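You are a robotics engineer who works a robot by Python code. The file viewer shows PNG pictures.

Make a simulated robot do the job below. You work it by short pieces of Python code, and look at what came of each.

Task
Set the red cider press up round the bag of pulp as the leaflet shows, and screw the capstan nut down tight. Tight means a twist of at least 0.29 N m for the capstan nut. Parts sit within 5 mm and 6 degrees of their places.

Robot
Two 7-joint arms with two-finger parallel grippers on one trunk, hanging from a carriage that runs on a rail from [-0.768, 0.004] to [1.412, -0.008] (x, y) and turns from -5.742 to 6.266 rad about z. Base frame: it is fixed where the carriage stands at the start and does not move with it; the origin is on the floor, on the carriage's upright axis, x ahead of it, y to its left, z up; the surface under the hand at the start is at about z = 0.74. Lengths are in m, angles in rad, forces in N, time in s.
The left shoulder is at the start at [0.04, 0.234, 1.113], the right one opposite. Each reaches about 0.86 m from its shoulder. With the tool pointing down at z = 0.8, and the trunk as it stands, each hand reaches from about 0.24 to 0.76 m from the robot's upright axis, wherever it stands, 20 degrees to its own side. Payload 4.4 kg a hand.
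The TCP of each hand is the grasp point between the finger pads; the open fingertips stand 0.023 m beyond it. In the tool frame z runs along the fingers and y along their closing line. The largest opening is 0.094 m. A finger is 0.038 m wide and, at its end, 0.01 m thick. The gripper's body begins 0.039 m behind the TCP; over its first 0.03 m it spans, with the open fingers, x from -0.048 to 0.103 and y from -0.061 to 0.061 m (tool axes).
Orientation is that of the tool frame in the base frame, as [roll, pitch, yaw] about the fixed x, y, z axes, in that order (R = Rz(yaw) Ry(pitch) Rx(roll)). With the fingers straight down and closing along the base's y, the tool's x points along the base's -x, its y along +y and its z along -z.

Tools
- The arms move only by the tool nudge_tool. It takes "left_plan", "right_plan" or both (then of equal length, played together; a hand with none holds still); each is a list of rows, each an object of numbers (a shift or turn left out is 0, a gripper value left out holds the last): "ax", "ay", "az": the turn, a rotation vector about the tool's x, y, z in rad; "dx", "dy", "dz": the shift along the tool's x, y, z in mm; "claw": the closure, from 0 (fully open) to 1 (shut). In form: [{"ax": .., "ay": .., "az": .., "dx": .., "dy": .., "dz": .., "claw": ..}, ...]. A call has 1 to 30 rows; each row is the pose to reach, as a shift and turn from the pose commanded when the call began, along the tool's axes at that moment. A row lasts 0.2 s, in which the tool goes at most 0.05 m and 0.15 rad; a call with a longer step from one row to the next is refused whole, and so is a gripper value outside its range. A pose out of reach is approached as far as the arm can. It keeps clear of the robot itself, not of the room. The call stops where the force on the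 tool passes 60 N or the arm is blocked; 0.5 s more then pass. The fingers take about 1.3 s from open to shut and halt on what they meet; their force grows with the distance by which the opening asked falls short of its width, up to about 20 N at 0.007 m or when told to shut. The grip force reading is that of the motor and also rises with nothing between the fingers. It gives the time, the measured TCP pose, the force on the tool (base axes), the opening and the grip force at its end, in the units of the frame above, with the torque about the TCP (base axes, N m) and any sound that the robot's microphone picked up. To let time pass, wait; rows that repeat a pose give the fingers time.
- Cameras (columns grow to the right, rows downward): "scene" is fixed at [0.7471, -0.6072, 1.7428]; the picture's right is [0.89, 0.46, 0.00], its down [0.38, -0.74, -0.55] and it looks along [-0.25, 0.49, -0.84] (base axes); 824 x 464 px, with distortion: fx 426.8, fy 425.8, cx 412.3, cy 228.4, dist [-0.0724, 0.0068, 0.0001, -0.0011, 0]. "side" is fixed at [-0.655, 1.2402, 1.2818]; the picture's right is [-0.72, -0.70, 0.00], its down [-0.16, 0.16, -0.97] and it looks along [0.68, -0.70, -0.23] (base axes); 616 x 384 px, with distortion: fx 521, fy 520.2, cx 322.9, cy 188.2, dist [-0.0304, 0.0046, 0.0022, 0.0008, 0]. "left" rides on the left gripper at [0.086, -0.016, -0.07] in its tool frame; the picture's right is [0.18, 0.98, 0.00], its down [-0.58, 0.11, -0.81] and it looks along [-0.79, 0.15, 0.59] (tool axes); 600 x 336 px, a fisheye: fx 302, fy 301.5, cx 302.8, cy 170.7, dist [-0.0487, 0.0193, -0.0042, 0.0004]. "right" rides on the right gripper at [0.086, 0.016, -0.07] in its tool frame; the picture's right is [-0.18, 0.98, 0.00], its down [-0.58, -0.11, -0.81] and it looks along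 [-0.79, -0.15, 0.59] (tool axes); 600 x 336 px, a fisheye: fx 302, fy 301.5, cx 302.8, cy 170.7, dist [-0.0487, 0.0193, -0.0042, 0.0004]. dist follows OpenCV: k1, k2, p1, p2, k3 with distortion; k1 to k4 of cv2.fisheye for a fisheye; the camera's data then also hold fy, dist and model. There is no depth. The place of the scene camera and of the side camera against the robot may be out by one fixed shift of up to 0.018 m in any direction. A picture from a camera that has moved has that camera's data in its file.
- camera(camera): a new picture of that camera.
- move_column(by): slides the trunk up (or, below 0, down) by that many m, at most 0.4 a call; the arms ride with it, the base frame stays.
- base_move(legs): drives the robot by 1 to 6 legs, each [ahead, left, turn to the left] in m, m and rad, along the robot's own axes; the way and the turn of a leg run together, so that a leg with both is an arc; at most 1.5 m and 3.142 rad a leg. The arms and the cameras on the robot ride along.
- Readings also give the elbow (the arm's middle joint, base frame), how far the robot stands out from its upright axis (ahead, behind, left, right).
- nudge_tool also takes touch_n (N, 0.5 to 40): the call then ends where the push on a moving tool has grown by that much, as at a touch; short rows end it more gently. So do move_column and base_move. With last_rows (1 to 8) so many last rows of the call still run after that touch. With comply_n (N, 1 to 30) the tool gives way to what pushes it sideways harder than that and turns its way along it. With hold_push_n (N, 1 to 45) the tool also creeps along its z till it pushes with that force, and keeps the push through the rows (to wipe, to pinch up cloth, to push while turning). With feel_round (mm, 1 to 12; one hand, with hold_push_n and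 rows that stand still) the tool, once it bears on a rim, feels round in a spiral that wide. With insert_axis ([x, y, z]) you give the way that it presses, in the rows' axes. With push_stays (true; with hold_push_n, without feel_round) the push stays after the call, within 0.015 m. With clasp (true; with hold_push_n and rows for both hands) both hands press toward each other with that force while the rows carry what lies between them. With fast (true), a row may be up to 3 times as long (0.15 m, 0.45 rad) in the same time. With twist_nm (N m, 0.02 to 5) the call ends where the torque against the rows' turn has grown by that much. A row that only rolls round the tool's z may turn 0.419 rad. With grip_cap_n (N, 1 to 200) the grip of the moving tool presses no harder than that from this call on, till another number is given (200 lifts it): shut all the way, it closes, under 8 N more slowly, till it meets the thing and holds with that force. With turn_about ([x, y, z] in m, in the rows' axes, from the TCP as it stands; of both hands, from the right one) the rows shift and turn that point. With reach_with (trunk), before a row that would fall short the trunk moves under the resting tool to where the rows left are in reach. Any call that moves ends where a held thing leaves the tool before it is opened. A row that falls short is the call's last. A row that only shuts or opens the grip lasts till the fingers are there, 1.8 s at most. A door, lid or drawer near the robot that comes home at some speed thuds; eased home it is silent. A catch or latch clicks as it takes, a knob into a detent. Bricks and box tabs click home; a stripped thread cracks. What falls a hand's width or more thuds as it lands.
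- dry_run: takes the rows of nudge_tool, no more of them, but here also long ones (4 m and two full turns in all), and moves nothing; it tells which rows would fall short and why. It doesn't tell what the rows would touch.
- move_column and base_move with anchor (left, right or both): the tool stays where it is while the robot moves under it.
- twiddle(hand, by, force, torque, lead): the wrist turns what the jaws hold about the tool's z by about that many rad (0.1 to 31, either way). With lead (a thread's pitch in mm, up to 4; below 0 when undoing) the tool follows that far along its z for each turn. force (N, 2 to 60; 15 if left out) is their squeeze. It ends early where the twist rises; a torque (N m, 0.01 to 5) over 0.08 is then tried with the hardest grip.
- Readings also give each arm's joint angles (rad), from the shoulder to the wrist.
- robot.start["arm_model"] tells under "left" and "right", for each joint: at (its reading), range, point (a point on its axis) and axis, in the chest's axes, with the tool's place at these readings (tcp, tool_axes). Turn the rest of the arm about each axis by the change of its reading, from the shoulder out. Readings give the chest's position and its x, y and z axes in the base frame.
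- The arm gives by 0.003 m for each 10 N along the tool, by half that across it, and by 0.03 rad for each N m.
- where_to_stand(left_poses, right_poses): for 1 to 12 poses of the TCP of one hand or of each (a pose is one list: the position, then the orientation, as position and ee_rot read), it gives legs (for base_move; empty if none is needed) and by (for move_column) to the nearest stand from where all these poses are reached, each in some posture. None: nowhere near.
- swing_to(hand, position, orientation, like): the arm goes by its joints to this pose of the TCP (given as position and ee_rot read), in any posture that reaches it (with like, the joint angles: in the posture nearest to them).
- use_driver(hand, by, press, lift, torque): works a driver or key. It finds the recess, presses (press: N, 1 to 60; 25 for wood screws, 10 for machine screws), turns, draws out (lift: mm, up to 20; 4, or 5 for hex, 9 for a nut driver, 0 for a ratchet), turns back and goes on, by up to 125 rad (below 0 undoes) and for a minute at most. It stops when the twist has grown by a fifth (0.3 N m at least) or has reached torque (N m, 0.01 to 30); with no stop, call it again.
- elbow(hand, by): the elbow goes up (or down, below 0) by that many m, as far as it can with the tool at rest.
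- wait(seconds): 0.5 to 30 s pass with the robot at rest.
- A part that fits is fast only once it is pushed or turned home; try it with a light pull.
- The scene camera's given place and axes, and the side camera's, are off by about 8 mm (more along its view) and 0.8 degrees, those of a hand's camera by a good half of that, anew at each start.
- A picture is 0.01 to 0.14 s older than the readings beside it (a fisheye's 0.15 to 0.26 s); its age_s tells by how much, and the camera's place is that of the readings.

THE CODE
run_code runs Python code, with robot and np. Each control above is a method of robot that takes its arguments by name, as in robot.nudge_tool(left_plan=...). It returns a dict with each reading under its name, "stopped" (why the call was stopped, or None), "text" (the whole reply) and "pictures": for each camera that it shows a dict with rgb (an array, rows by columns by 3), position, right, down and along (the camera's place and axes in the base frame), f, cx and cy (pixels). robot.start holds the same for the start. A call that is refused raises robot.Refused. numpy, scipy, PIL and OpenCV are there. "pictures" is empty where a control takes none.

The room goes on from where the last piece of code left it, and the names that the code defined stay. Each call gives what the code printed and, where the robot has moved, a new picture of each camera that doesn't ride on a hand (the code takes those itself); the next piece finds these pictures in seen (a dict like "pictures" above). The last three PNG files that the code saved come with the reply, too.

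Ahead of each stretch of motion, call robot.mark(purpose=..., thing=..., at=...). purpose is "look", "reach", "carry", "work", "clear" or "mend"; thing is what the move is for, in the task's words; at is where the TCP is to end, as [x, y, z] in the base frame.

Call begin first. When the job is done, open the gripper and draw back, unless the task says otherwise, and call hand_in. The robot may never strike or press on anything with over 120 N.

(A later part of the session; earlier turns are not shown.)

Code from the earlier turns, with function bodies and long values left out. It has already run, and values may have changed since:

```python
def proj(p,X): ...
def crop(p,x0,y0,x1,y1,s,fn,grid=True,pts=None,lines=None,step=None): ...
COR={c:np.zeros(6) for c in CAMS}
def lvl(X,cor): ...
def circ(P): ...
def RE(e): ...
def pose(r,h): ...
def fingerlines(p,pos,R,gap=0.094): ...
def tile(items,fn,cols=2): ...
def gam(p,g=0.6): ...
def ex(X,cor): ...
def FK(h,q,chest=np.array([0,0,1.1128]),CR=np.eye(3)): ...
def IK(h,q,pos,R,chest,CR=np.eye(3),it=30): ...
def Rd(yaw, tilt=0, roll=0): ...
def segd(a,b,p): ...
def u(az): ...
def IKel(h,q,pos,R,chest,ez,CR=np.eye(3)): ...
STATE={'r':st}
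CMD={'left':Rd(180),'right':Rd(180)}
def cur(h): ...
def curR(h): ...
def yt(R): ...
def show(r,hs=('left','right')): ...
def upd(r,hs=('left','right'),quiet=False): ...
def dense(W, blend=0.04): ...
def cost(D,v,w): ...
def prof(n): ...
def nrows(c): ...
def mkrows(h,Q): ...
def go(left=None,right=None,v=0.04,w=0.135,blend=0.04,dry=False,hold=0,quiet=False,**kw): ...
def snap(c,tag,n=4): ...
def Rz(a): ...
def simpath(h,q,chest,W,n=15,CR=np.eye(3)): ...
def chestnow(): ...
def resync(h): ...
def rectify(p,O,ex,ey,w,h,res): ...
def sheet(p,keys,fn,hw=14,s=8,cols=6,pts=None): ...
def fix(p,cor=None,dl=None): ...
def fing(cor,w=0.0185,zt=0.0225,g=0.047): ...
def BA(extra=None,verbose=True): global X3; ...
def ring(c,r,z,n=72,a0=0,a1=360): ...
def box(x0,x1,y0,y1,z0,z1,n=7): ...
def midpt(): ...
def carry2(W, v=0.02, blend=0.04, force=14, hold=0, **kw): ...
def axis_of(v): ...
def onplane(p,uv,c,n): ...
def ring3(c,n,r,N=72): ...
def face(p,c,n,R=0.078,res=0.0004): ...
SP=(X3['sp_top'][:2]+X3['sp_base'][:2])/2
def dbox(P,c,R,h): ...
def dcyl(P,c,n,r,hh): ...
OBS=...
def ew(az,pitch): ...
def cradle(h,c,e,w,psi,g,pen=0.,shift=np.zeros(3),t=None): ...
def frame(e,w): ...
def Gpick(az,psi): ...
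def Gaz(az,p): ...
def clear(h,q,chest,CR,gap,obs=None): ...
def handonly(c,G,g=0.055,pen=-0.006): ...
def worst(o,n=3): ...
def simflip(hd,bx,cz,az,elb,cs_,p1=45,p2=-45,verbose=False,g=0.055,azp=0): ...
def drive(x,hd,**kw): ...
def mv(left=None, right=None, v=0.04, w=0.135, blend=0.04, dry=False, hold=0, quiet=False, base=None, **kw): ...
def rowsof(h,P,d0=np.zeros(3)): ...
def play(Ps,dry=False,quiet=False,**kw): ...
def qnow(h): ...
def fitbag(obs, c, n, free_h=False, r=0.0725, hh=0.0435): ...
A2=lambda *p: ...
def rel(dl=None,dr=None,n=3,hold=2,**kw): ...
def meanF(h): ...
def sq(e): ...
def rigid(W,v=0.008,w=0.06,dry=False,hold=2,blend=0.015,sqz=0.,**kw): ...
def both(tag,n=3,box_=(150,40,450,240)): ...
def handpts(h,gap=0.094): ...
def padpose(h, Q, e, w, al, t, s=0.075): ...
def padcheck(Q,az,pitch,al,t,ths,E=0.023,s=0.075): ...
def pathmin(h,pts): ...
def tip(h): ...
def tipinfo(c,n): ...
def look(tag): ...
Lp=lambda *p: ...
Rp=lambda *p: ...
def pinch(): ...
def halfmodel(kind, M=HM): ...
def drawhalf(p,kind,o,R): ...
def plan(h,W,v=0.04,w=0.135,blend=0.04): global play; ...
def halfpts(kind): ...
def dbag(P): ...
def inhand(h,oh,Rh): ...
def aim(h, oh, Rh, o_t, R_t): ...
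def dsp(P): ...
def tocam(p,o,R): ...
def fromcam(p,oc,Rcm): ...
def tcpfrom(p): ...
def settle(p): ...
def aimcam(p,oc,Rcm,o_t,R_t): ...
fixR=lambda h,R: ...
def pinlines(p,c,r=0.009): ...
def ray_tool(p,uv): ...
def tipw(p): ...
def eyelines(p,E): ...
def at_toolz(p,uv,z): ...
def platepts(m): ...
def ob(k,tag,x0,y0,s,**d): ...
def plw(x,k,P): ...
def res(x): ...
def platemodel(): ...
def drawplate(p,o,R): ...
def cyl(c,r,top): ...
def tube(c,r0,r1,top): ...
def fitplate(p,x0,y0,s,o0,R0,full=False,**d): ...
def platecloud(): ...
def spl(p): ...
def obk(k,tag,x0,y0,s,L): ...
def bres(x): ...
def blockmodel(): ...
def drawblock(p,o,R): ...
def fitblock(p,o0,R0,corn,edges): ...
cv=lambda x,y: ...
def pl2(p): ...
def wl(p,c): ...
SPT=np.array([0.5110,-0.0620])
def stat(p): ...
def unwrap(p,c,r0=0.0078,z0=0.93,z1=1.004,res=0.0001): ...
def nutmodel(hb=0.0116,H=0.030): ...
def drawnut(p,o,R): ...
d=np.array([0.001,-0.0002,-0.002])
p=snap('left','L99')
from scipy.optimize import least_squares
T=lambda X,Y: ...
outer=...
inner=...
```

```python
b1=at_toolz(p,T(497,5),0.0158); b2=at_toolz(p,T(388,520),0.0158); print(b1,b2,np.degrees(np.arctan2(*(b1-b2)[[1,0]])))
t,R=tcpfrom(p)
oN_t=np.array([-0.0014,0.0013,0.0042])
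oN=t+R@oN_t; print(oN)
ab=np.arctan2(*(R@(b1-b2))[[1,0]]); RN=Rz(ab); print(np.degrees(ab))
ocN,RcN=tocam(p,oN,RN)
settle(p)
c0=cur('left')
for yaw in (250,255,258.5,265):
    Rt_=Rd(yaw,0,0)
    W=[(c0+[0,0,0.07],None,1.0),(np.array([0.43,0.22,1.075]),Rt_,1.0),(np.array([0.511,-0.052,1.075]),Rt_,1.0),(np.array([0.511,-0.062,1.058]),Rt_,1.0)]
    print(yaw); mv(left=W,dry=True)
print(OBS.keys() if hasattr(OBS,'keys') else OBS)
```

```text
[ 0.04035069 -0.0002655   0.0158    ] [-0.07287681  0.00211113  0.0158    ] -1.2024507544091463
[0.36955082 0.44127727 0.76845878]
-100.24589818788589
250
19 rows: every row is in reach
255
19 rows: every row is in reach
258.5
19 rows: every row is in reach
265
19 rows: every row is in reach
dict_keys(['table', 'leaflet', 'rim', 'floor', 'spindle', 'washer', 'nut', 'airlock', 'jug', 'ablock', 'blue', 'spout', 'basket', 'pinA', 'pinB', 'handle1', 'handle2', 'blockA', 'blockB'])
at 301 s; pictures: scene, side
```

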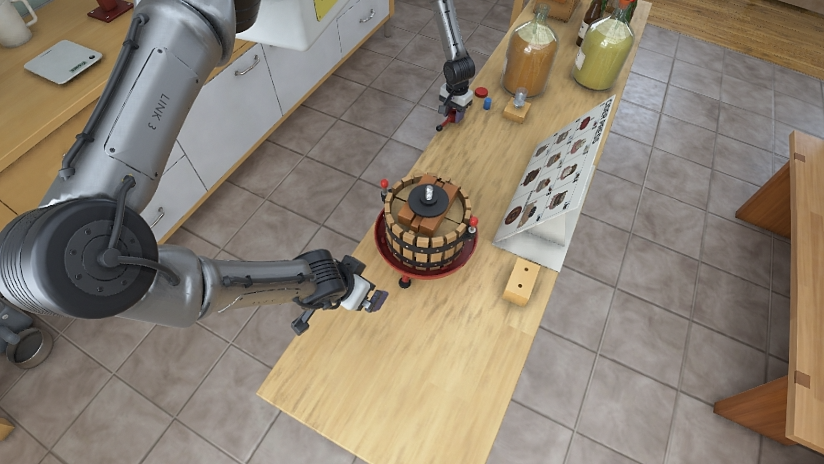

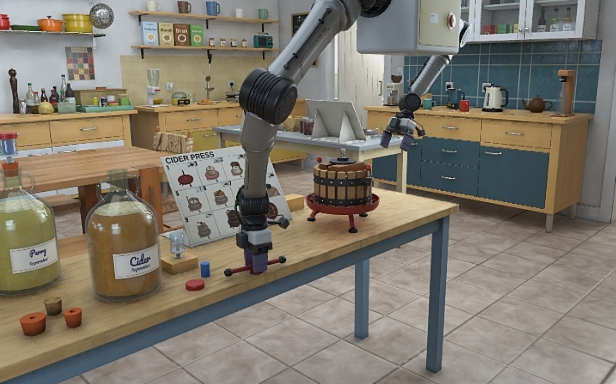

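```python
ch,CR=chestnow()
obs={k:v for k,v in OBS.items() if k not in('nut','washer')}
for yaw in (252,258.5):
    Rt_=Rd(yaw,0,0)
    W=[(c0+[0,0,0.07],None,1.0),(np.array([0.43,0.22,1.075]),Rt_,1.0),(np.array([0.511,-0.052,1.075]),Rt_,1.0),(np.array([0.511,-0.062,1.058]),Rt_,1.0)]
    P=plan('left',W); q=qnow('left')
    for i,(pp,R_,c_) in enumerate(P):
        q,e=IK('left',q,pp,R_,ch,CR)
        if i%2==0: print(i,np.round(pp,3),np.round(q,2),round(e,4),worst(clear('left',q,ch,CR,0.036,obs),2))
```

```text
0 [0.37  0.439 0.787] [ 0.12  0.92 -1.2   1.38  0.72 -0.65  1.95] 0.0 [('lH-table', 0.025), ('lH-blue', 0.092)]
2 [0.374 0.426 0.854] [ 0.11  1.06 -1.17  1.67  0.67 -0.79  2.07] 0.0 [('lH-table', 0.092), ('lH-blue', 0.119)]
4 [0.388 0.374 0.913] [ 0.13  1.09 -1.15  1.93  0.61 -1.    2.18] 0.0 [('lH-table', 0.151), ('lH-blue', 0.19)]
6 [0.403 0.32  0.97 ] [ 0.19  1.06 -1.13  2.13  0.6  -1.23  2.26] 0.0 [('lH-table', 0.208), ('lH-basket', 0.215)]
8 [0.418 0.266 1.027] [ 0.27  0.97 -1.12  2.29  0.62 -1.48  2.33] 0.0 [('lH-basket', 0.209), ('lH-blockB', 0.216)]
10 [0.435 0.204 1.072] [ 0.36  0.78 -1.13  2.37  0.66 -1.73  2.42] 0.0 [('lH-basket', 0.181), ('lH-blockB', 0.199)]
12 [0.458 0.127 1.075] [ 0.42  0.53 -1.19  2.27  0.62 -1.87  2.49] 0.0 [('lH-basket', 0.131), ('lH-blockB', 0.139)]
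14 [0.48  0.051 1.075] [ 0.47  0.31 -1.23  2.11  0.59 -1.93  2.53] 0.0 [('lH-spindle', 0.093), ('lH-blockB', 0.103)]
16 [ 0.503 -0.026  1.075] [ 0.52  0.1  -1.27  1.91  0.56 -1.93  2.55] 0.0 [('lH-spindle', 0.05), ('lH-blockB', 0.101)]
18 [ 0.511 -0.062  1.058] [ 0.52  0.01 -1.3   1.78  0.53 -1.88  2.54] 0.0 [('lH-spindle', 0.035), ('lH-blockA', 0.084)]
0 [0.37  0.439 0.787] [ 0.12  0.92 -1.2   1.38  0.72 -0.65  1.95] 0.0 [('lH-table', 0.025), ('lH-blue', 0.092)]
2 [0.374 0.426 0.854] [ 0.1   1.06 -1.16  1.67  0.67 -0.79  2.07] 0.0 [('lH-table', 0.092), ('lH-blue', 0.119)]
4 [0.388 0.374 0.913] [ 0.12  1.09 -1.14  1.93  0.61 -1.    2.21] 0.0 [('lH-table', 0.151), ('lH-blue', 0.19)]
6 [0.403 0.32  0.97 ] [ 0.17  1.05 -1.12  2.13  0.6  -1.23  2.32] 0.0 [('lH-table', 0.208), ('lH-basket', 0.213)]
8 [0.418 0.266 1.027] [ 0.25  0.96 -1.1   2.29  0.62 -1.49  2.41] 0.0 [('lH-basket', 0.207), ('lH-blockB', 0.214)]
10 [0.435 0.204 1.072] [ 0.35  0.78 -1.11  2.37  0.65 -1.74  2.52] 0.0 [('lH-basket', 0.182), ('lH-blockB', 0.201)]
12 [0.458 0.127 1.075] [ 0.41  0.53 -1.17  2.27  0.61 -1.88  2.59] 0.0 [('lH-basket', 0.132), ('lH-blockB', 0.141)]
14 [0.48  0.051 1.075] [ 0.46  0.3  -1.22  2.11  0.57 -1.94  2.63] 0.0 [('lH-spindle', 0.095), ('lH-blockB', 0.103)]
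16 [ 0.503 -0.026  1.075] [ 0.5   0.09 -1.25  1.91  0.55 -1.94  2.65] 0.0 [('lH-spindle', 0.05), ('lH-blockB', 0.101)]
18 [ 0.511 -0.062  1.058] [ 0.51  0.01 -1.28  1.78  0.52 -1.89  2.64] 0.0 [('lH-spindle', 0.035), ('lH-blockA', 0.084)]
at 301 s; pictures: none, as the robot has not moved
```

```python
Rt_=Rd(258.5,0,0)
tgt=np.array([0.511,-0.062,1.053])-(Rt_@oN_t)*[1,1,0]
robot.mark(purpose='carry',thing='capstan nut',at=list(np.round(tgt-[0,0,0.02],4)))
W=[(c0+[0,0,0.07],None,1.0),(np.array([0.43,0.22,1.064]),Rt_,1.0),(tgt+[-0.004,0.015,0.011],Rt_,1.0),(tgt,Rt_,1.0)]
r=mv(left=W,hold=3)
p=snap('left','L100'); pr=snap('right','R100')
crop(p,100,0,520,260,2.4,'L100c.png',lines=spl(p)+stat(p))
crop(pr,220,90,460,250,4,'R100c.png')
print(tgt)
```

```text
t 305.5 stopped: None
  left [0.5134, -0.0653, 1.0521] yaw/tilt/roll [-101.41, -0.0, -0.03] F [-0.4, -0.4, -3.4] M [-0.02, 0.01, 0.0] gap 0.0359 grip 19.7 elbow [0.4, 0.2327, 1.1434] q [0.504, 0.002, -1.286, 1.756, 0.506, -1.869, 2.632]
   | left_mean force: [0.44, -0.31, -3.8]
   | right_mean force: [-0.11, -0.11, 0.19]
   | left joints allow a turn about the tool's z of: [6.283, -0.698]
[ 0.51199479 -0.06363107  1.053     ]
at 306 s; pictures: scene, side, L100c.png, R100c.png
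```

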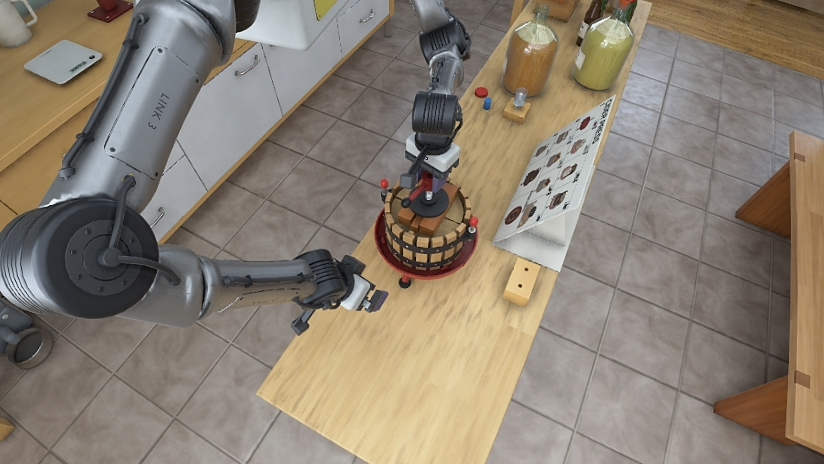

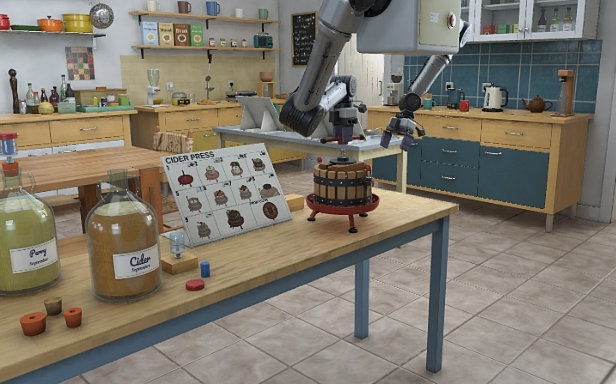

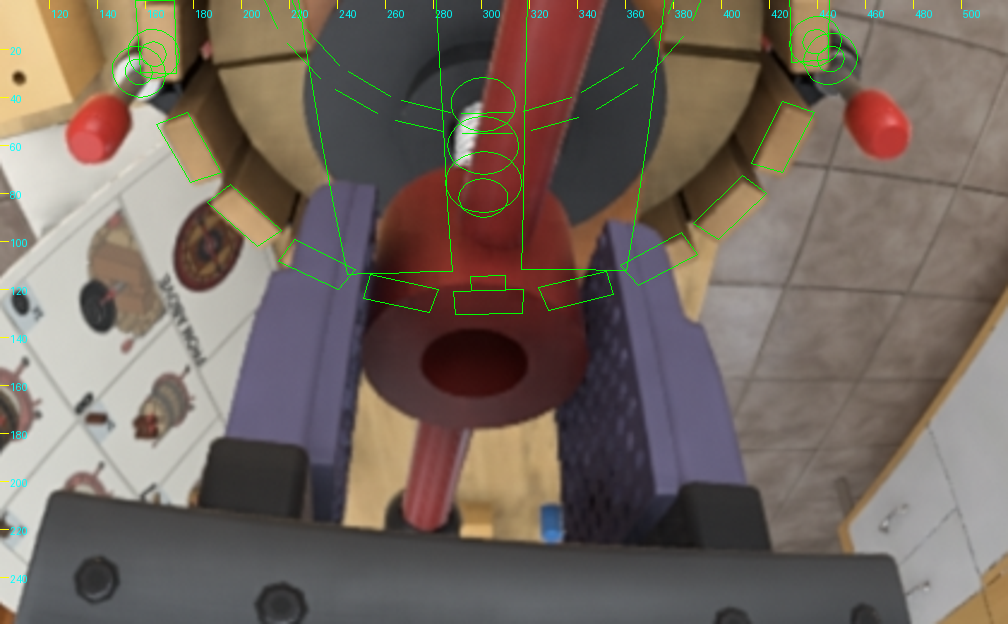

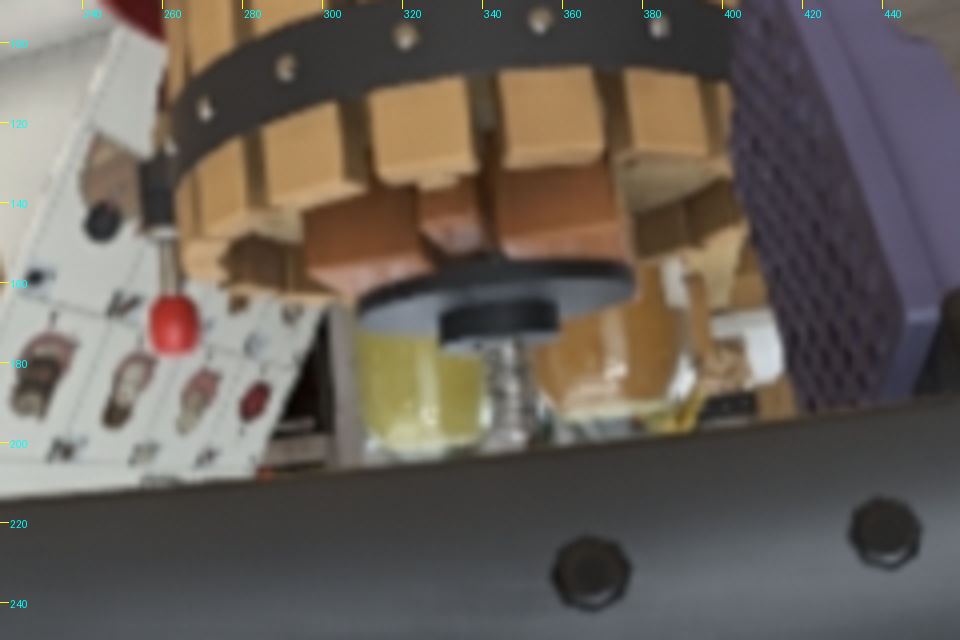

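```python
o,R_=fromcam(p,ocN,RcN); print('nut top',o,'axis',R_[:,2],'bottom',o-R_[:,2]*0.030, 'SP',SP,SPT)
crop(p,210,0,390,130,5.5,'L100d.png',lines=[proj(fix(p),ring(SPT[:2],0.008,z,25)) for z in (0.971,0.985)]+[proj(fix(p),ring(SPT[:2],0.020,0.971,40)),proj(fix(p),ring(SPT[:2],0.0456,0.959,60))]+drawnut(p,o,R_))
crop(p,140,10,460,130,3.2,'L100e.png',lines=stat(p))
ps=snap('scene','S100'); crop(ps,385,150,475,225,10,'S100c.png',lines=drawnut(ps,o,R_)+spl(ps))
```

```text
nut top [ 0.51244706 -0.06224556  1.0457516 ] axis [ 6.84903037e-04 -1.04637975e-03  9.99999218e-01] bottom [ 0.51242651 -0.06221417  1.01575162] SP [ 0.51104777 -0.0617662 ] [ 0.511 -0.062]
at 306 s; pictures: L100d.png, L100e.png, S100c.png
```

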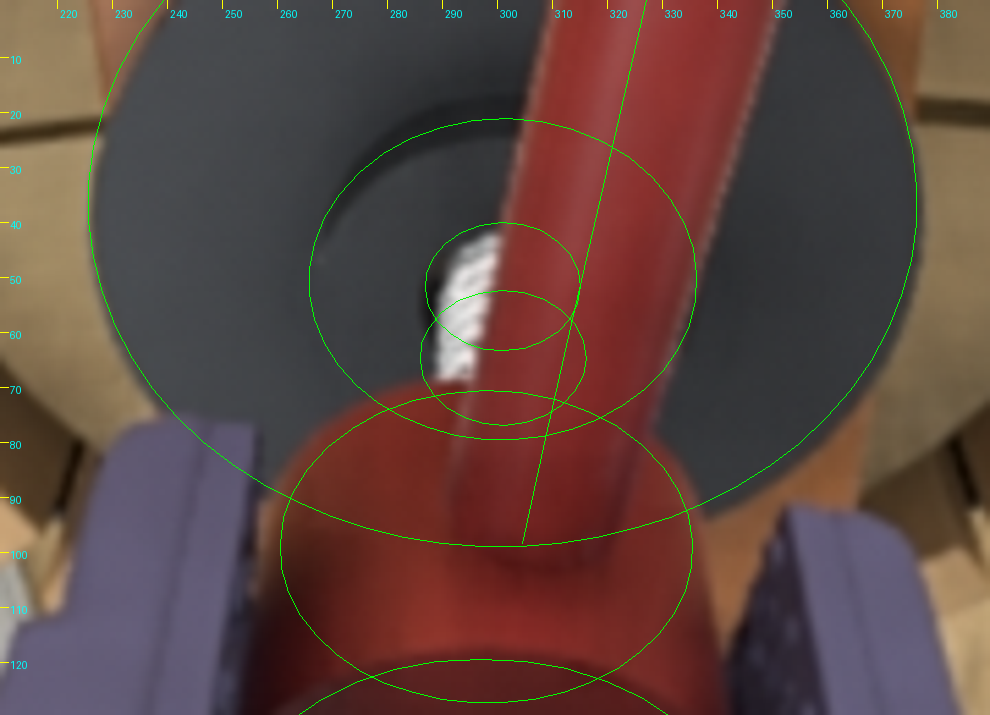

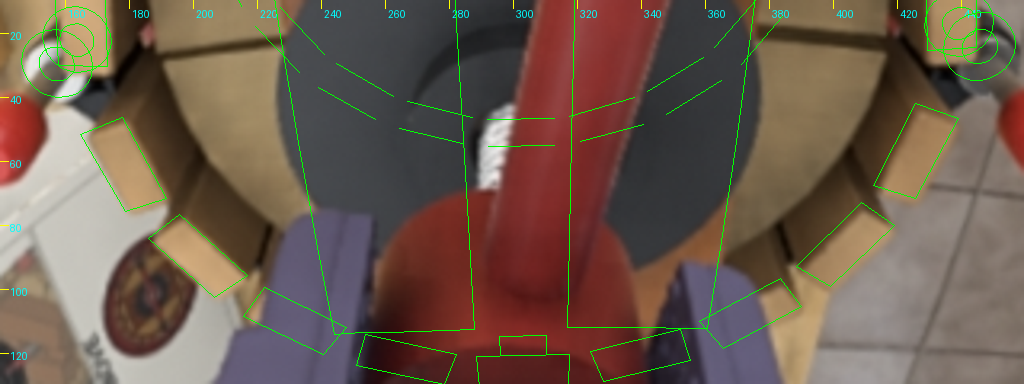

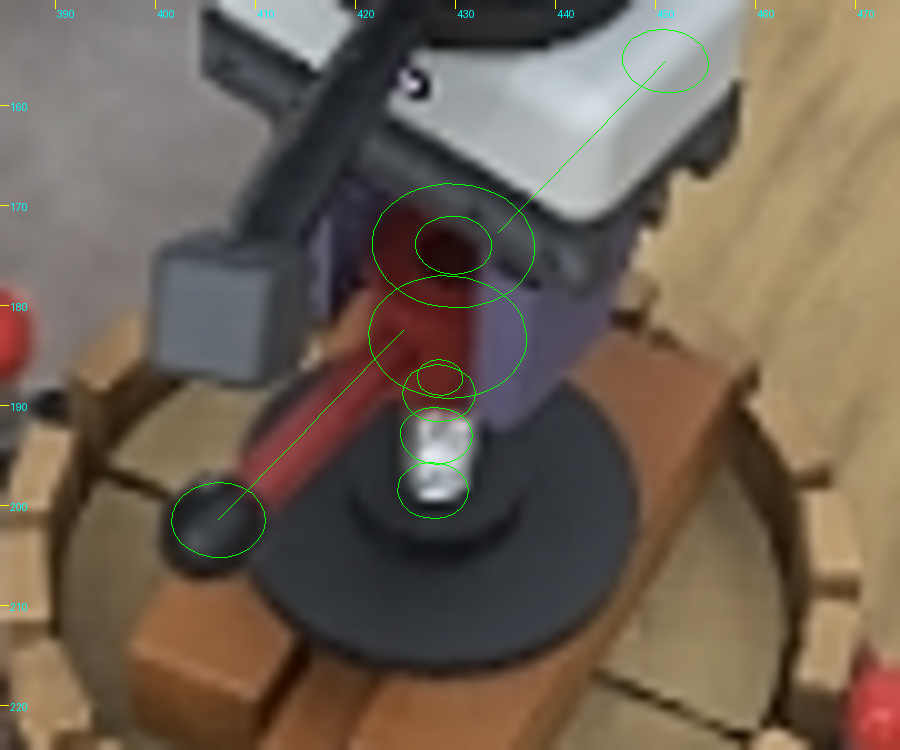

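```python
settle(p); z_before=cur('left').copy(); print(z_before)
lat=np.array([-0.0019,0.0005,0])
rows=[(lat*0.5+[0,0,-0.003],CMD['left'],1.0),(lat+[0,0,-0.007],CMD['left'],1.0),(lat+[0,0,-0.010],CMD['left'],1.0)]
rows+=[(lat+[0,0,-0.010-0.0015*k],CMD['left'],1.0) for k in range(1,10)]
r=play({'left':rows},touch_n=3)
print(r['text'][:700])
p=snap('left','L101'); pr=snap('right','R101')
o,R_=fromcam(p,ocN,RcN); print('nut top',o,'bottom',o-R_[:,2]*0.030)
crop(p,190,0,410,200,4.5,'L101c.png',lines=[proj(fix(p),ring(SPT[:2],0.005,1.001,25))]+[proj(fix(p),ring(SPT[:2],0.020,0.971,40)),proj(fix(p),ring(SPT[:2],0.0456,0.959,60))]+drawnut(p,o,R_))
crop(pr,290,140,410,220,8,'R101c.png')
```

```text
[ 0.51342099 -0.06458699  1.0510263 ]
t 308.2 stopped: stopped in row 11 (left hand): the force on the tool changed by as much as was asked; the commanded pose now lies on the row's line, as far along as the tool got
  left [0.5101, -0.0639, 1.0338] yaw/tilt/roll [-101.41, -0.0, -0.03] F [0.1, -0.5, -4.0] M [0.02, -0.04, -0.03] gap 0.0359 grip 19.8 elbow [0.3933, 0.238, 1.1414] q [0.483, 0.01, -1.297, 1.726, 0.483, -1.826, 2.62]
   | left joints allow a turn about the tool's z of: [6.283, -0.698]
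   | stopped in row 11 (left hand): the force on the tool changed by as much as was asked; the commanded pose now lies on the row's line, as far along as the tool got
time: 308.2
left_position: [0.5101, -0.0639, 1.0338]
left_ee_rot: [-3.141, 0.0, -1.77]
left_ft_force: [0.1, -0.5, -4.0]
left_ft_torque: [0.02, -0.04, -0.03]
left_finger_gap: 0.0359
left_grasp_force: 19.8
left_joint angles: [0.483, 0.01, -1.297, 1.726, 0.483, -1.826, 2.62]
left_elbow: [0.3933, 0.238, 1.1414]
right_position: [0.4892, -0.3327, 0.9964]
right_ee_rot: [3.137, 0.474, -1.708]
right_ft_force: [0.0, 0.7, -0.1]
right_ft_torque: [0.01, -0.03, 0.0]
right_finger_gap: 0.0938
right_grasp_force: 0.0
right_joint angles: [1.07, 1.396, -2.22, 2.035, 1.101, -0.236, -0.548]
right_elbow: [0.4036, -0.5779, 1.4078]
left joints allow a turn about the tool's z of: [6.283, -0.698]
trunk travel left (do
nut top [ 0.51090635 -0.06072541  1.02857624] bottom [ 0.5109255  -0.06068593  0.99857628]
at 308 s; pictures: scene, side, L101c.png, R101c.png
```

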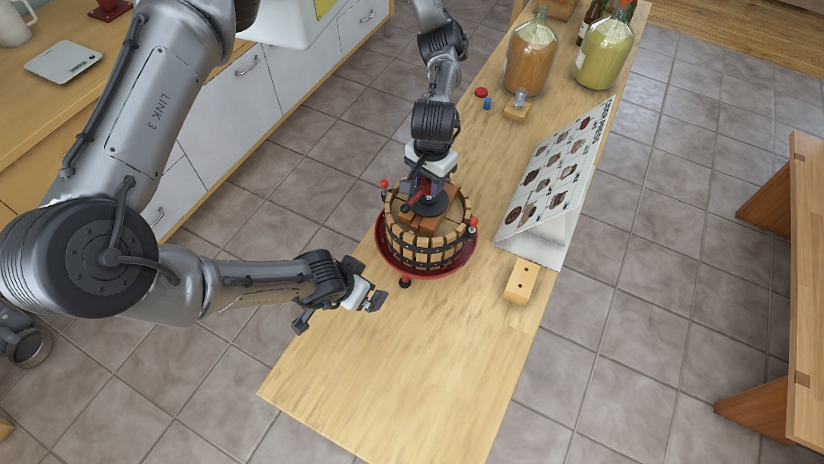

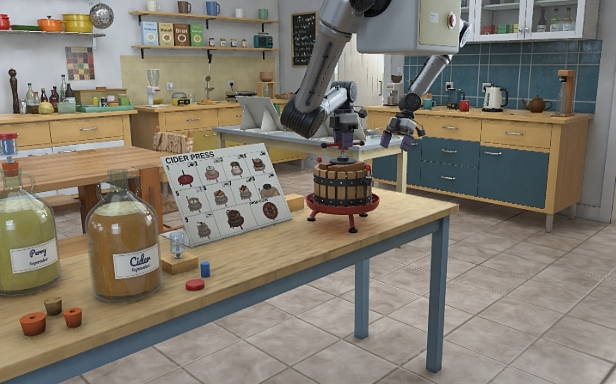

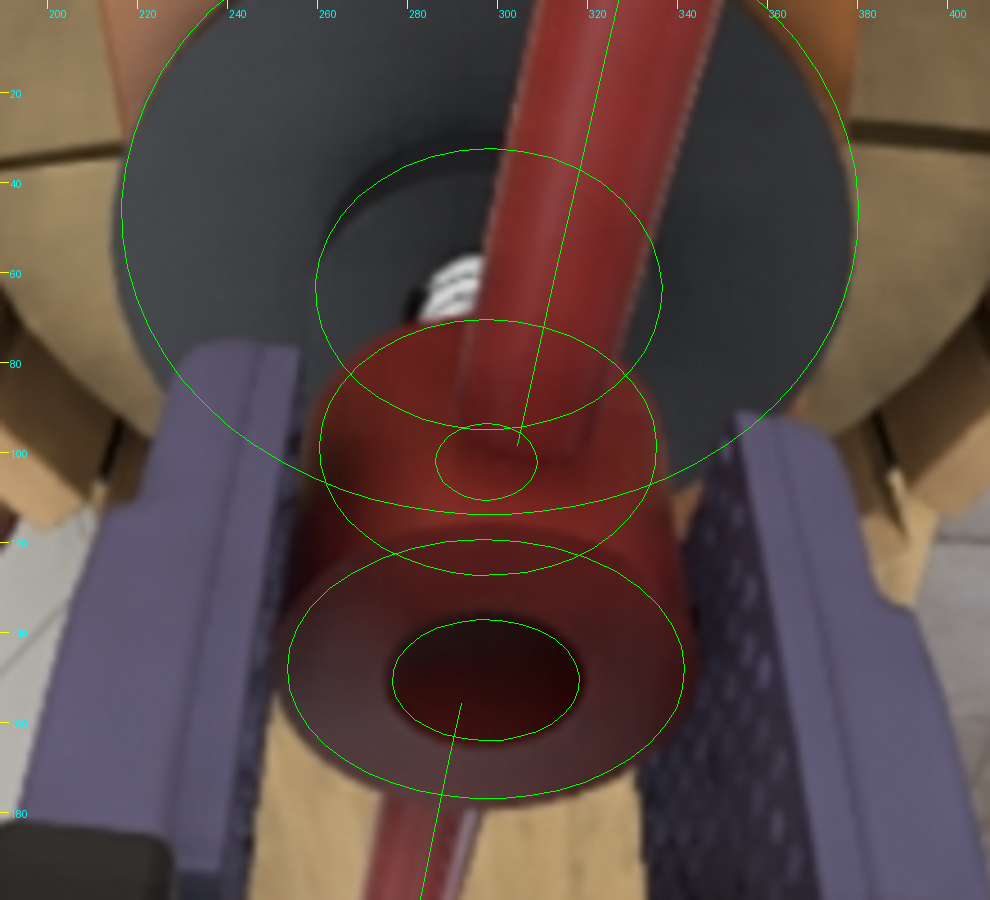

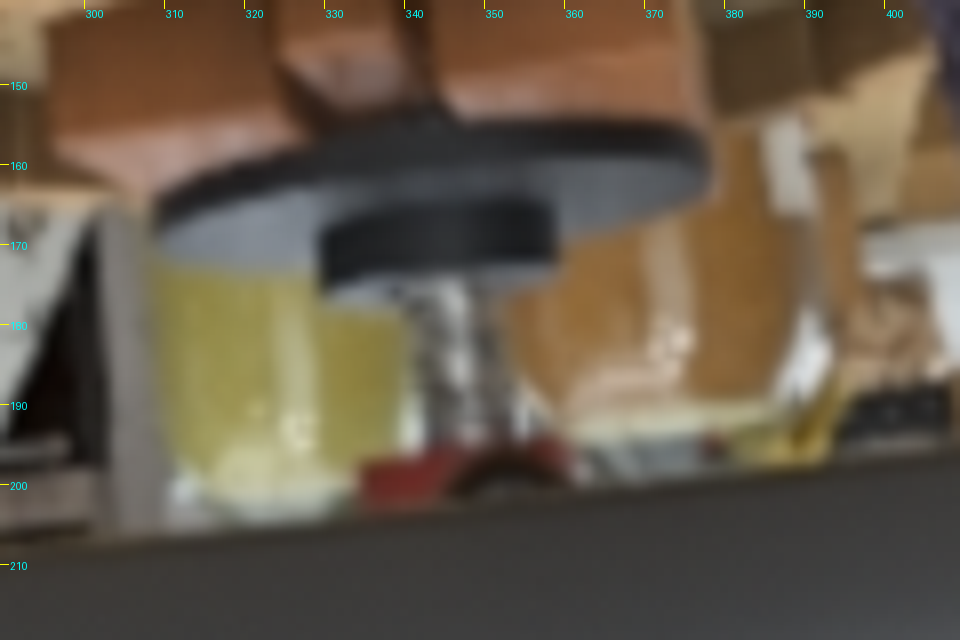

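```python
crop(p,225,65,285,115,14,'L101l.png'); crop(p,325,75,385,125,14,'L101r.png')
def at_tooly(p,uv,y): o_,d_=ray_tool(p,uv); return o_+d_*(y-o_[1])/d_[1]
for uv in ((255.6,76.5),(353,91.5)):
    print(at_toolz(p,uv,0.023))
print(COR['left'])
```

```text
[ 0.01763324 -0.01820507  0.023     ]
[0.01710669 0.02029951 0.023     ]
[ 0.0059033   0.00205836  0.00582279  0.00267019  0.00122596 -0.00014688]
at 308 s; pictures: L101l.png, L101r.png
```

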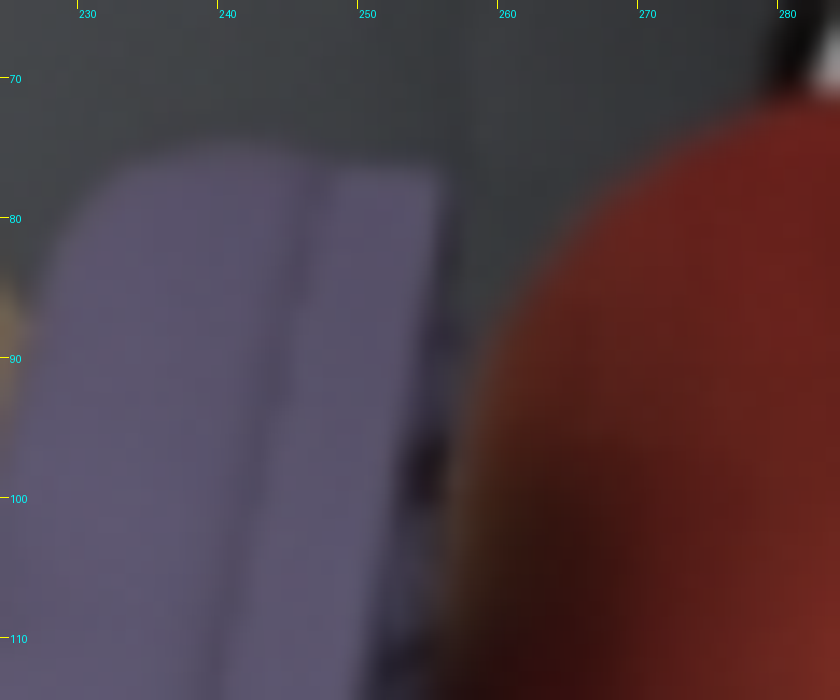

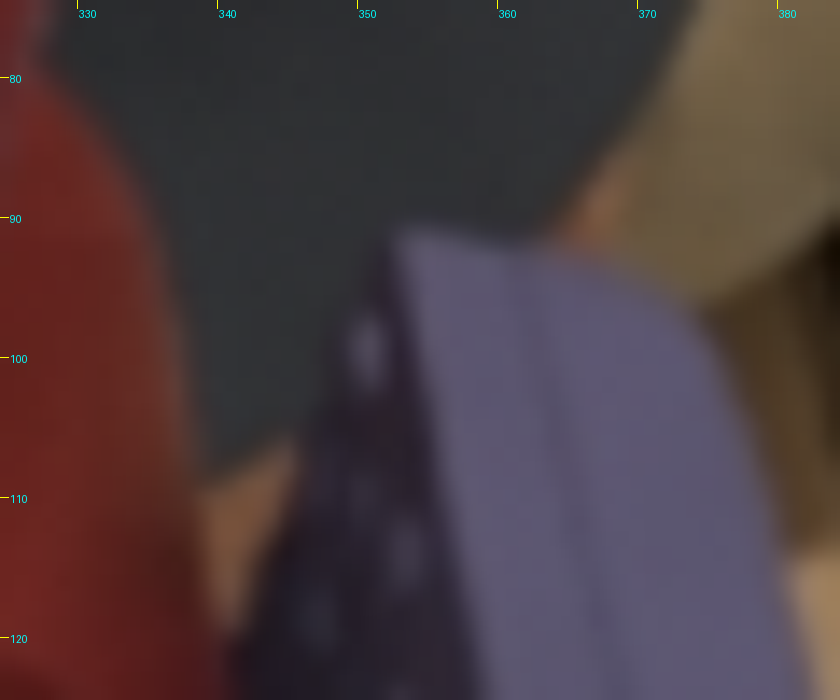

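```python
settle(p); z_touch=cur('left').copy(); print(z_touch)
steps=[0,0,0,0.08,0.16,0.24]+[0.30]*15+[0.24,0.16,0.06,0,0]
az=np.cumsum(steps); print(len(az),az[-1])
rows=[{'az':float(a),'claw':1.0} for a in az]
print(robot.dry_run(left_plan=rows)['text'])
robot.mark(purpose='work',thing='capstan nut',at=list(np.round(z_touch-[0,0,0.004],4)))
r=robot.nudge_tool(left_plan=rows,hold_push_n=4,twist_nm=0.2); upd(r,['left'])
if r['stopped']: CMD['left']=curR('left')
else: CMD['left']=CMD['left']@Rz(az[-1])
p=snap('left','L102'); pr=snap('right','R102')
o,R_=fromcam(p,ocN,RcN); print('nut top',o,'bottom',o-R_[:,2]*0.030, R_[:,2])
crop(p,190,0,410,200,4.5,'L102c.png',lines=[proj(fix(p),ring(SPT[:2],0.005,1.001,25))]+[proj(fix(p),ring(SPT[:2],0.020,0.971,40)),proj(fix(p),ring(SPT[:2],0.0456,0.959,60))]+drawnut(p,o,R_))
crop(pr,290,140,410,220,8,'R102c.png')
```

```text
[ 0.5109982  -0.06312727  1.03328906]
26 5.439999999999999
every row is in reach
t 313.6 stopped: None
  left [0.5102, -0.0603, 1.0208] yaw/tilt/roll [-53.23, 0.46, 0.09] F [-1.4, 7.6, -0.5] M [-0.02, 0.01, 0.01] gap 0.0354 grip 19.9 elbow [0.5666, 0.209, 1.3545] q [1.312, -0.147, -2.199, 1.7, 1.199, -1.051, -2.192]
   | left_mean force: [-1.8, 8.35, 1.08]
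   | right_mean force: [0.17, 0.22, -0.37]
   | left joints allow a turn about the tool's z of: [0.873, -6.283]
nut top [ 0.50877131 -0.05975463  1.01530026] bottom [ 0.50856962 -0.05955637  0.98530159] [ 0.00672313 -0.00660867  0.99995556]
at 314 s; pictures: scene, side, L102c.png, R102c.png
```

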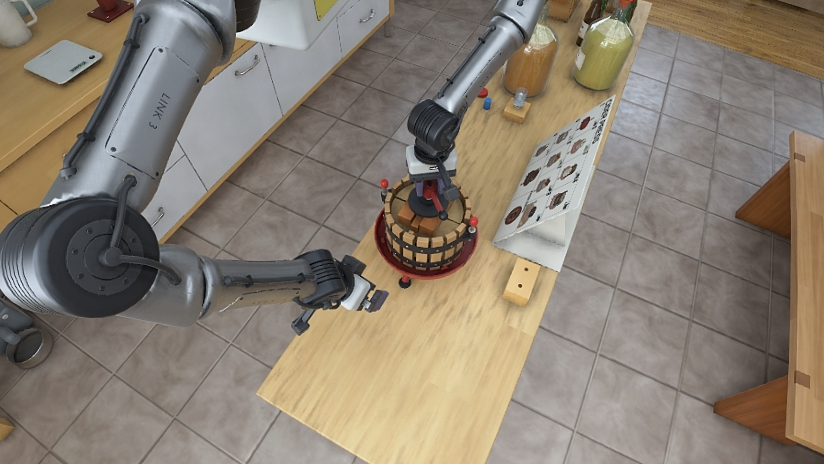

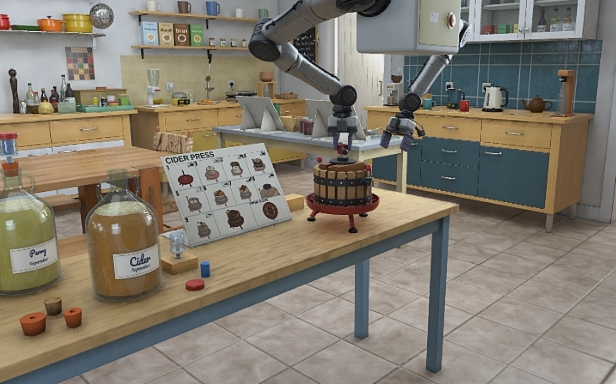

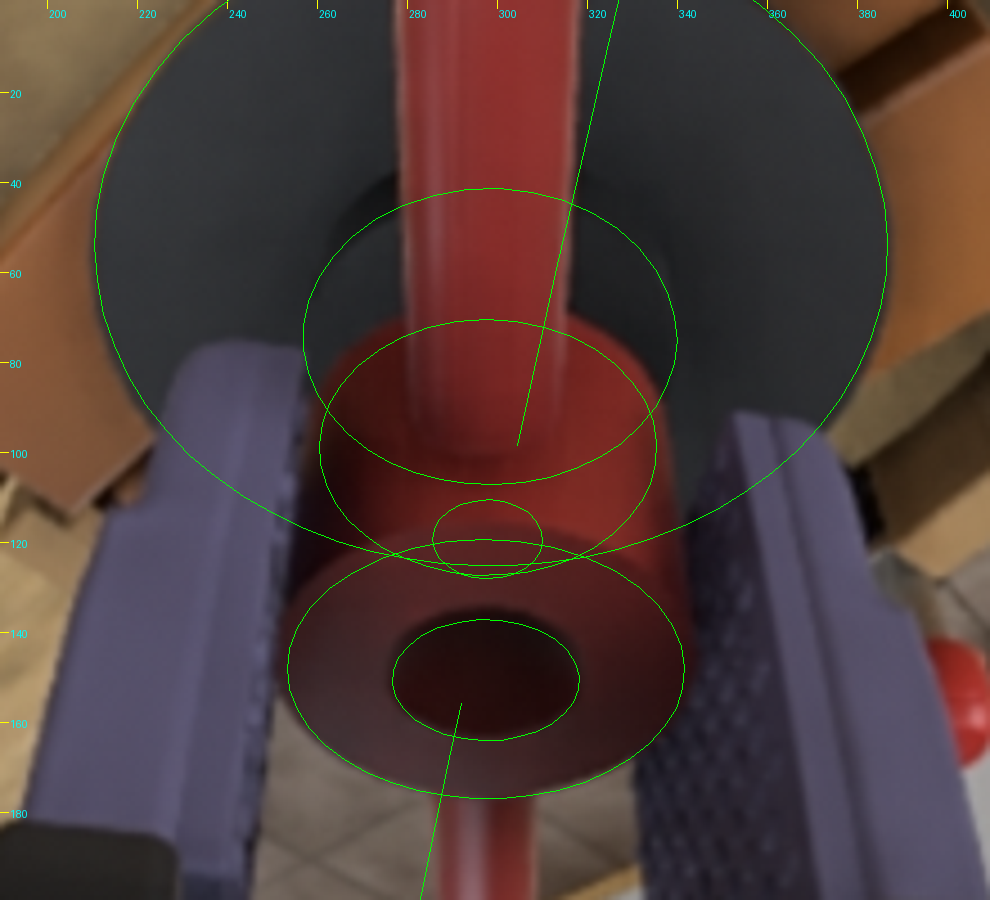

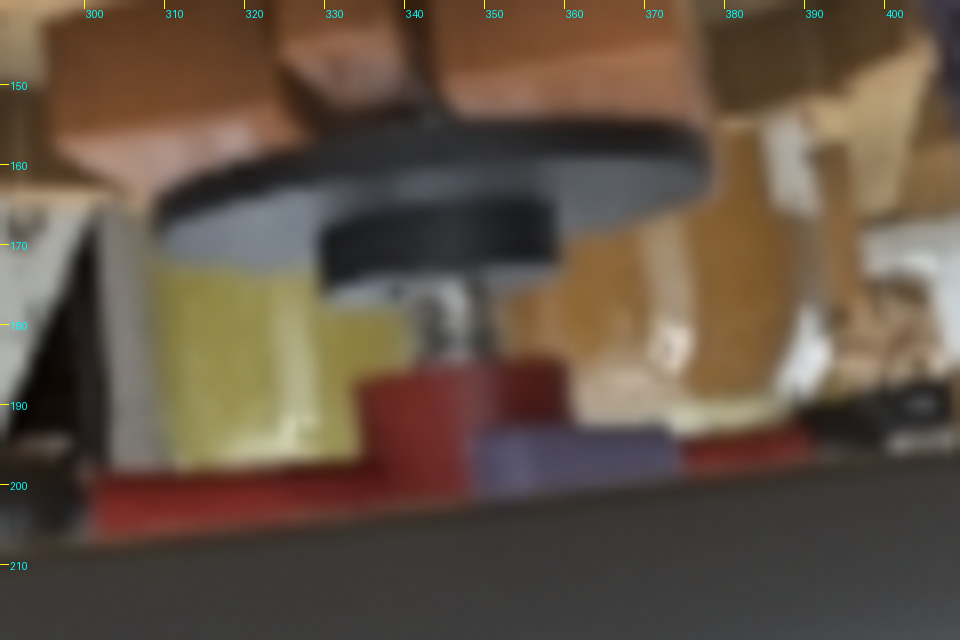

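```python
settle(p); print(cur('left'))
r=rel(dl=[-0.0006,0.0028,0.004],n=3,hold=3)
p=snap('left','L103'); pr=snap('right','R103')
o,R_=fromcam(p,ocN,RcN); print('nut top',o,'bottom',o-R_[:,2]*0.030, R_[:,2])
crop(p,190,0,410,200,4.5,'L103c.png',lines=[proj(fix(p),ring(SPT[:2],0.020,0.971,40)),proj(fix(p),ring(SPT[:2],0.0456,0.959,60))]+drawnut(p,o,R_))
crop(pr,290,140,410,220,8,'R103c.png')
```

```text
[ 0.51043523 -0.06021522  1.02014429]
t 314.9 stopped: None
  left [0.5102, -0.0603, 1.0211] yaw/tilt/roll [-53.34, 0.29, -0.03] F [1.5, 1.5, -15.8] M [-0.03, 0.02, -0.05] gap 0.0354 grip 20.3 elbow [0.5656, 0.2184, 1.3437] q [1.267, -0.112, -2.149, 1.703, 1.159, -1.108, -2.217]
   | left_mean force: [0.71, 0.48, -15.06]
   | right_mean force: [0.31, 0.13, -0.22]
   | left joints allow a turn about the tool's z of: [0.873, -6.283]
nut top [ 0.50949345 -0.06008702  1.01522598] bottom [ 0.50938139 -0.0599766   0.98522639] [ 0.0037354  -0.00368085  0.99998625]
at 315 s; pictures: scene, side, L103c.png, R103c.png
```

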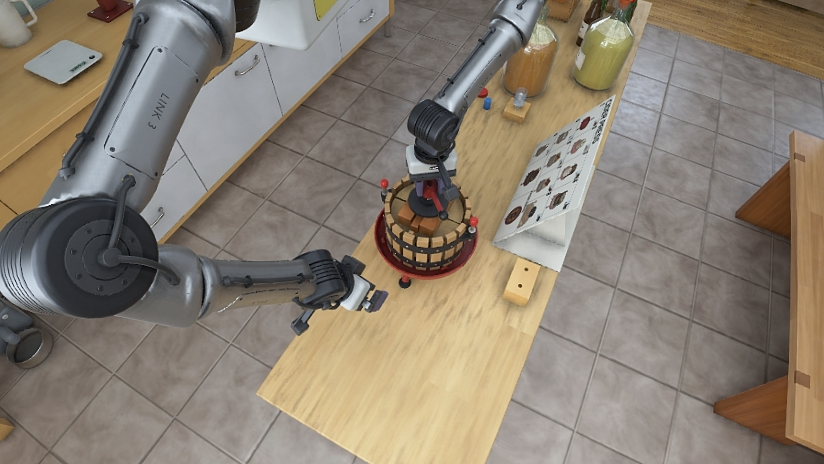

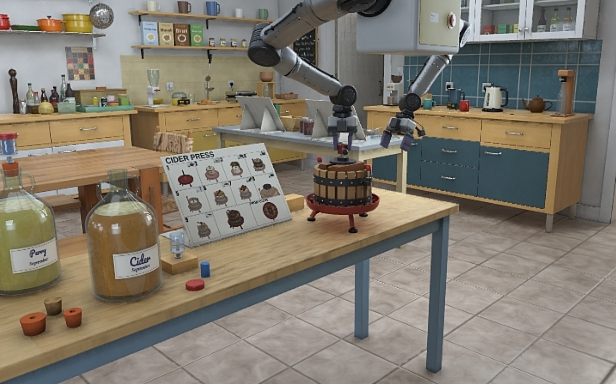

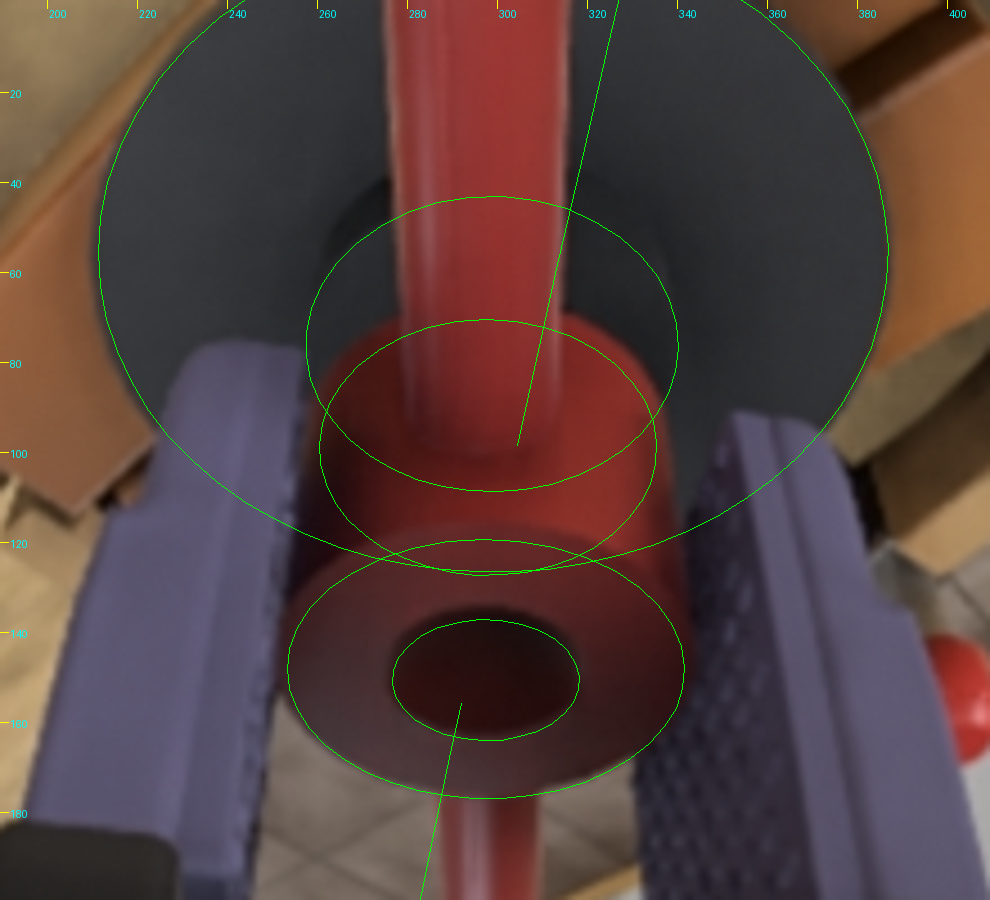

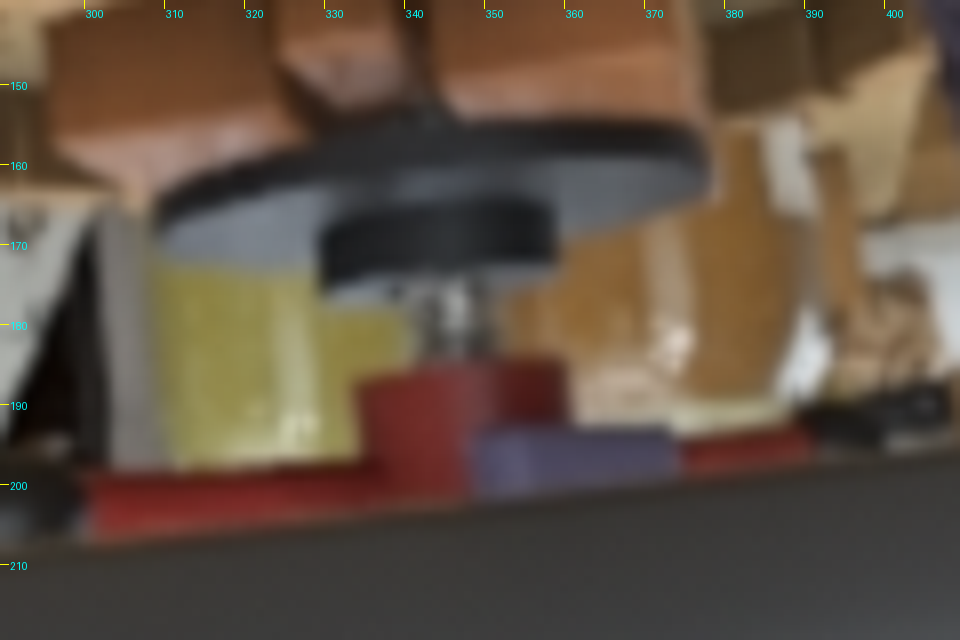

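```python
t,R=tcpfrom(p)
b1=at_toolz(p,(190+478/4.5-.5,1),0.0158); b2=at_toolz(p,(190+491/4.5-.5,880/4.5),0.0158)
aB=np.degrees(np.arctan2(*(R@(b1-b2))[[1,0]])); print('bar',aB)
settle(p); AX=cur('left').copy(); print(AX)   # tool is coaxial with the spindle here
rho=0.050; a0=aB+48
e=np.r_[rho*np.cos(np.radians(a0)),rho*np.sin(np.radians(a0)),0]
e1=np.r_[rho*np.cos(np.radians(a0+14)),rho*np.sin(np.radians(a0+14)),0]
Rk=CMD['left']; Z=np.array([0,0,1.0])
rows=[(np.zeros(3),Rk,0.50),(Z*0.006,Rk,0.50),(Z*0.016,Rk,0.50),(Z*0.022+e1*0.08,Rk,0.50),(Z*0.024+e1*0.35,Rk,1.0),(Z*0.024+e1*0.70,Rk,1.0),(Z*0.021+e1*0.95,Rk,1.0),(Z*0.012+(e1+e)/2,Rk,1.0),(Z*0.001+e,Rk,1.0),(Z*-0.0057+e,Rk,1.0)]
rows+=[rows[-1]]*3
robot.mark(purpose='reach',thing='capstan nut',at=list(np.round(AX+e-[0,0,0.002],4)))
r=play({'left':rows})
p=snap('left','L104'); pr=snap('right','R104')
print(settle(p)-AX,e)
oN=np.r_[SPT[:2],1.0153]
crop(p,100,0,560,260,2.2,'L104c.png',lines=[proj(fix(p),ring(SPT[:2],0.0456,0.959,60))]+drawnut(p,oN,Rz(np.radians(aB))))
crop(pr,290,140,410,220,8,'R104c.png')
```

```text
bar -42.84428212656605
[ 0.51079061 -0.06037219  1.02026052]
t 318.9 stopped: None
  left [0.5597, -0.055, 1.0187] yaw/tilt/roll [-53.23, 0.29, -0.03] F [-1.3, 0.5, 0.5] M [-0.02, 0.01, 0.01] gap 0.0001 grip 15.8 elbow [0.5644, 0.2292, 1.3457] q [1.274, -0.093, -2.121, 1.578, 1.232, -1.08, -2.379]
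   | left_mean force: [-0.03, 0.0, -0.18]
   | right_mean force: [-0.09, -0.1, 0.48]
   | left joints allow a turn about the tool's z of: [0.698, -6.283]
[ 0.0491025   0.00565778 -0.00279551] [0.04979771 0.00449314 0.        ]
at 319 s; pictures: scene, side, L104c.png, R104c.png
```

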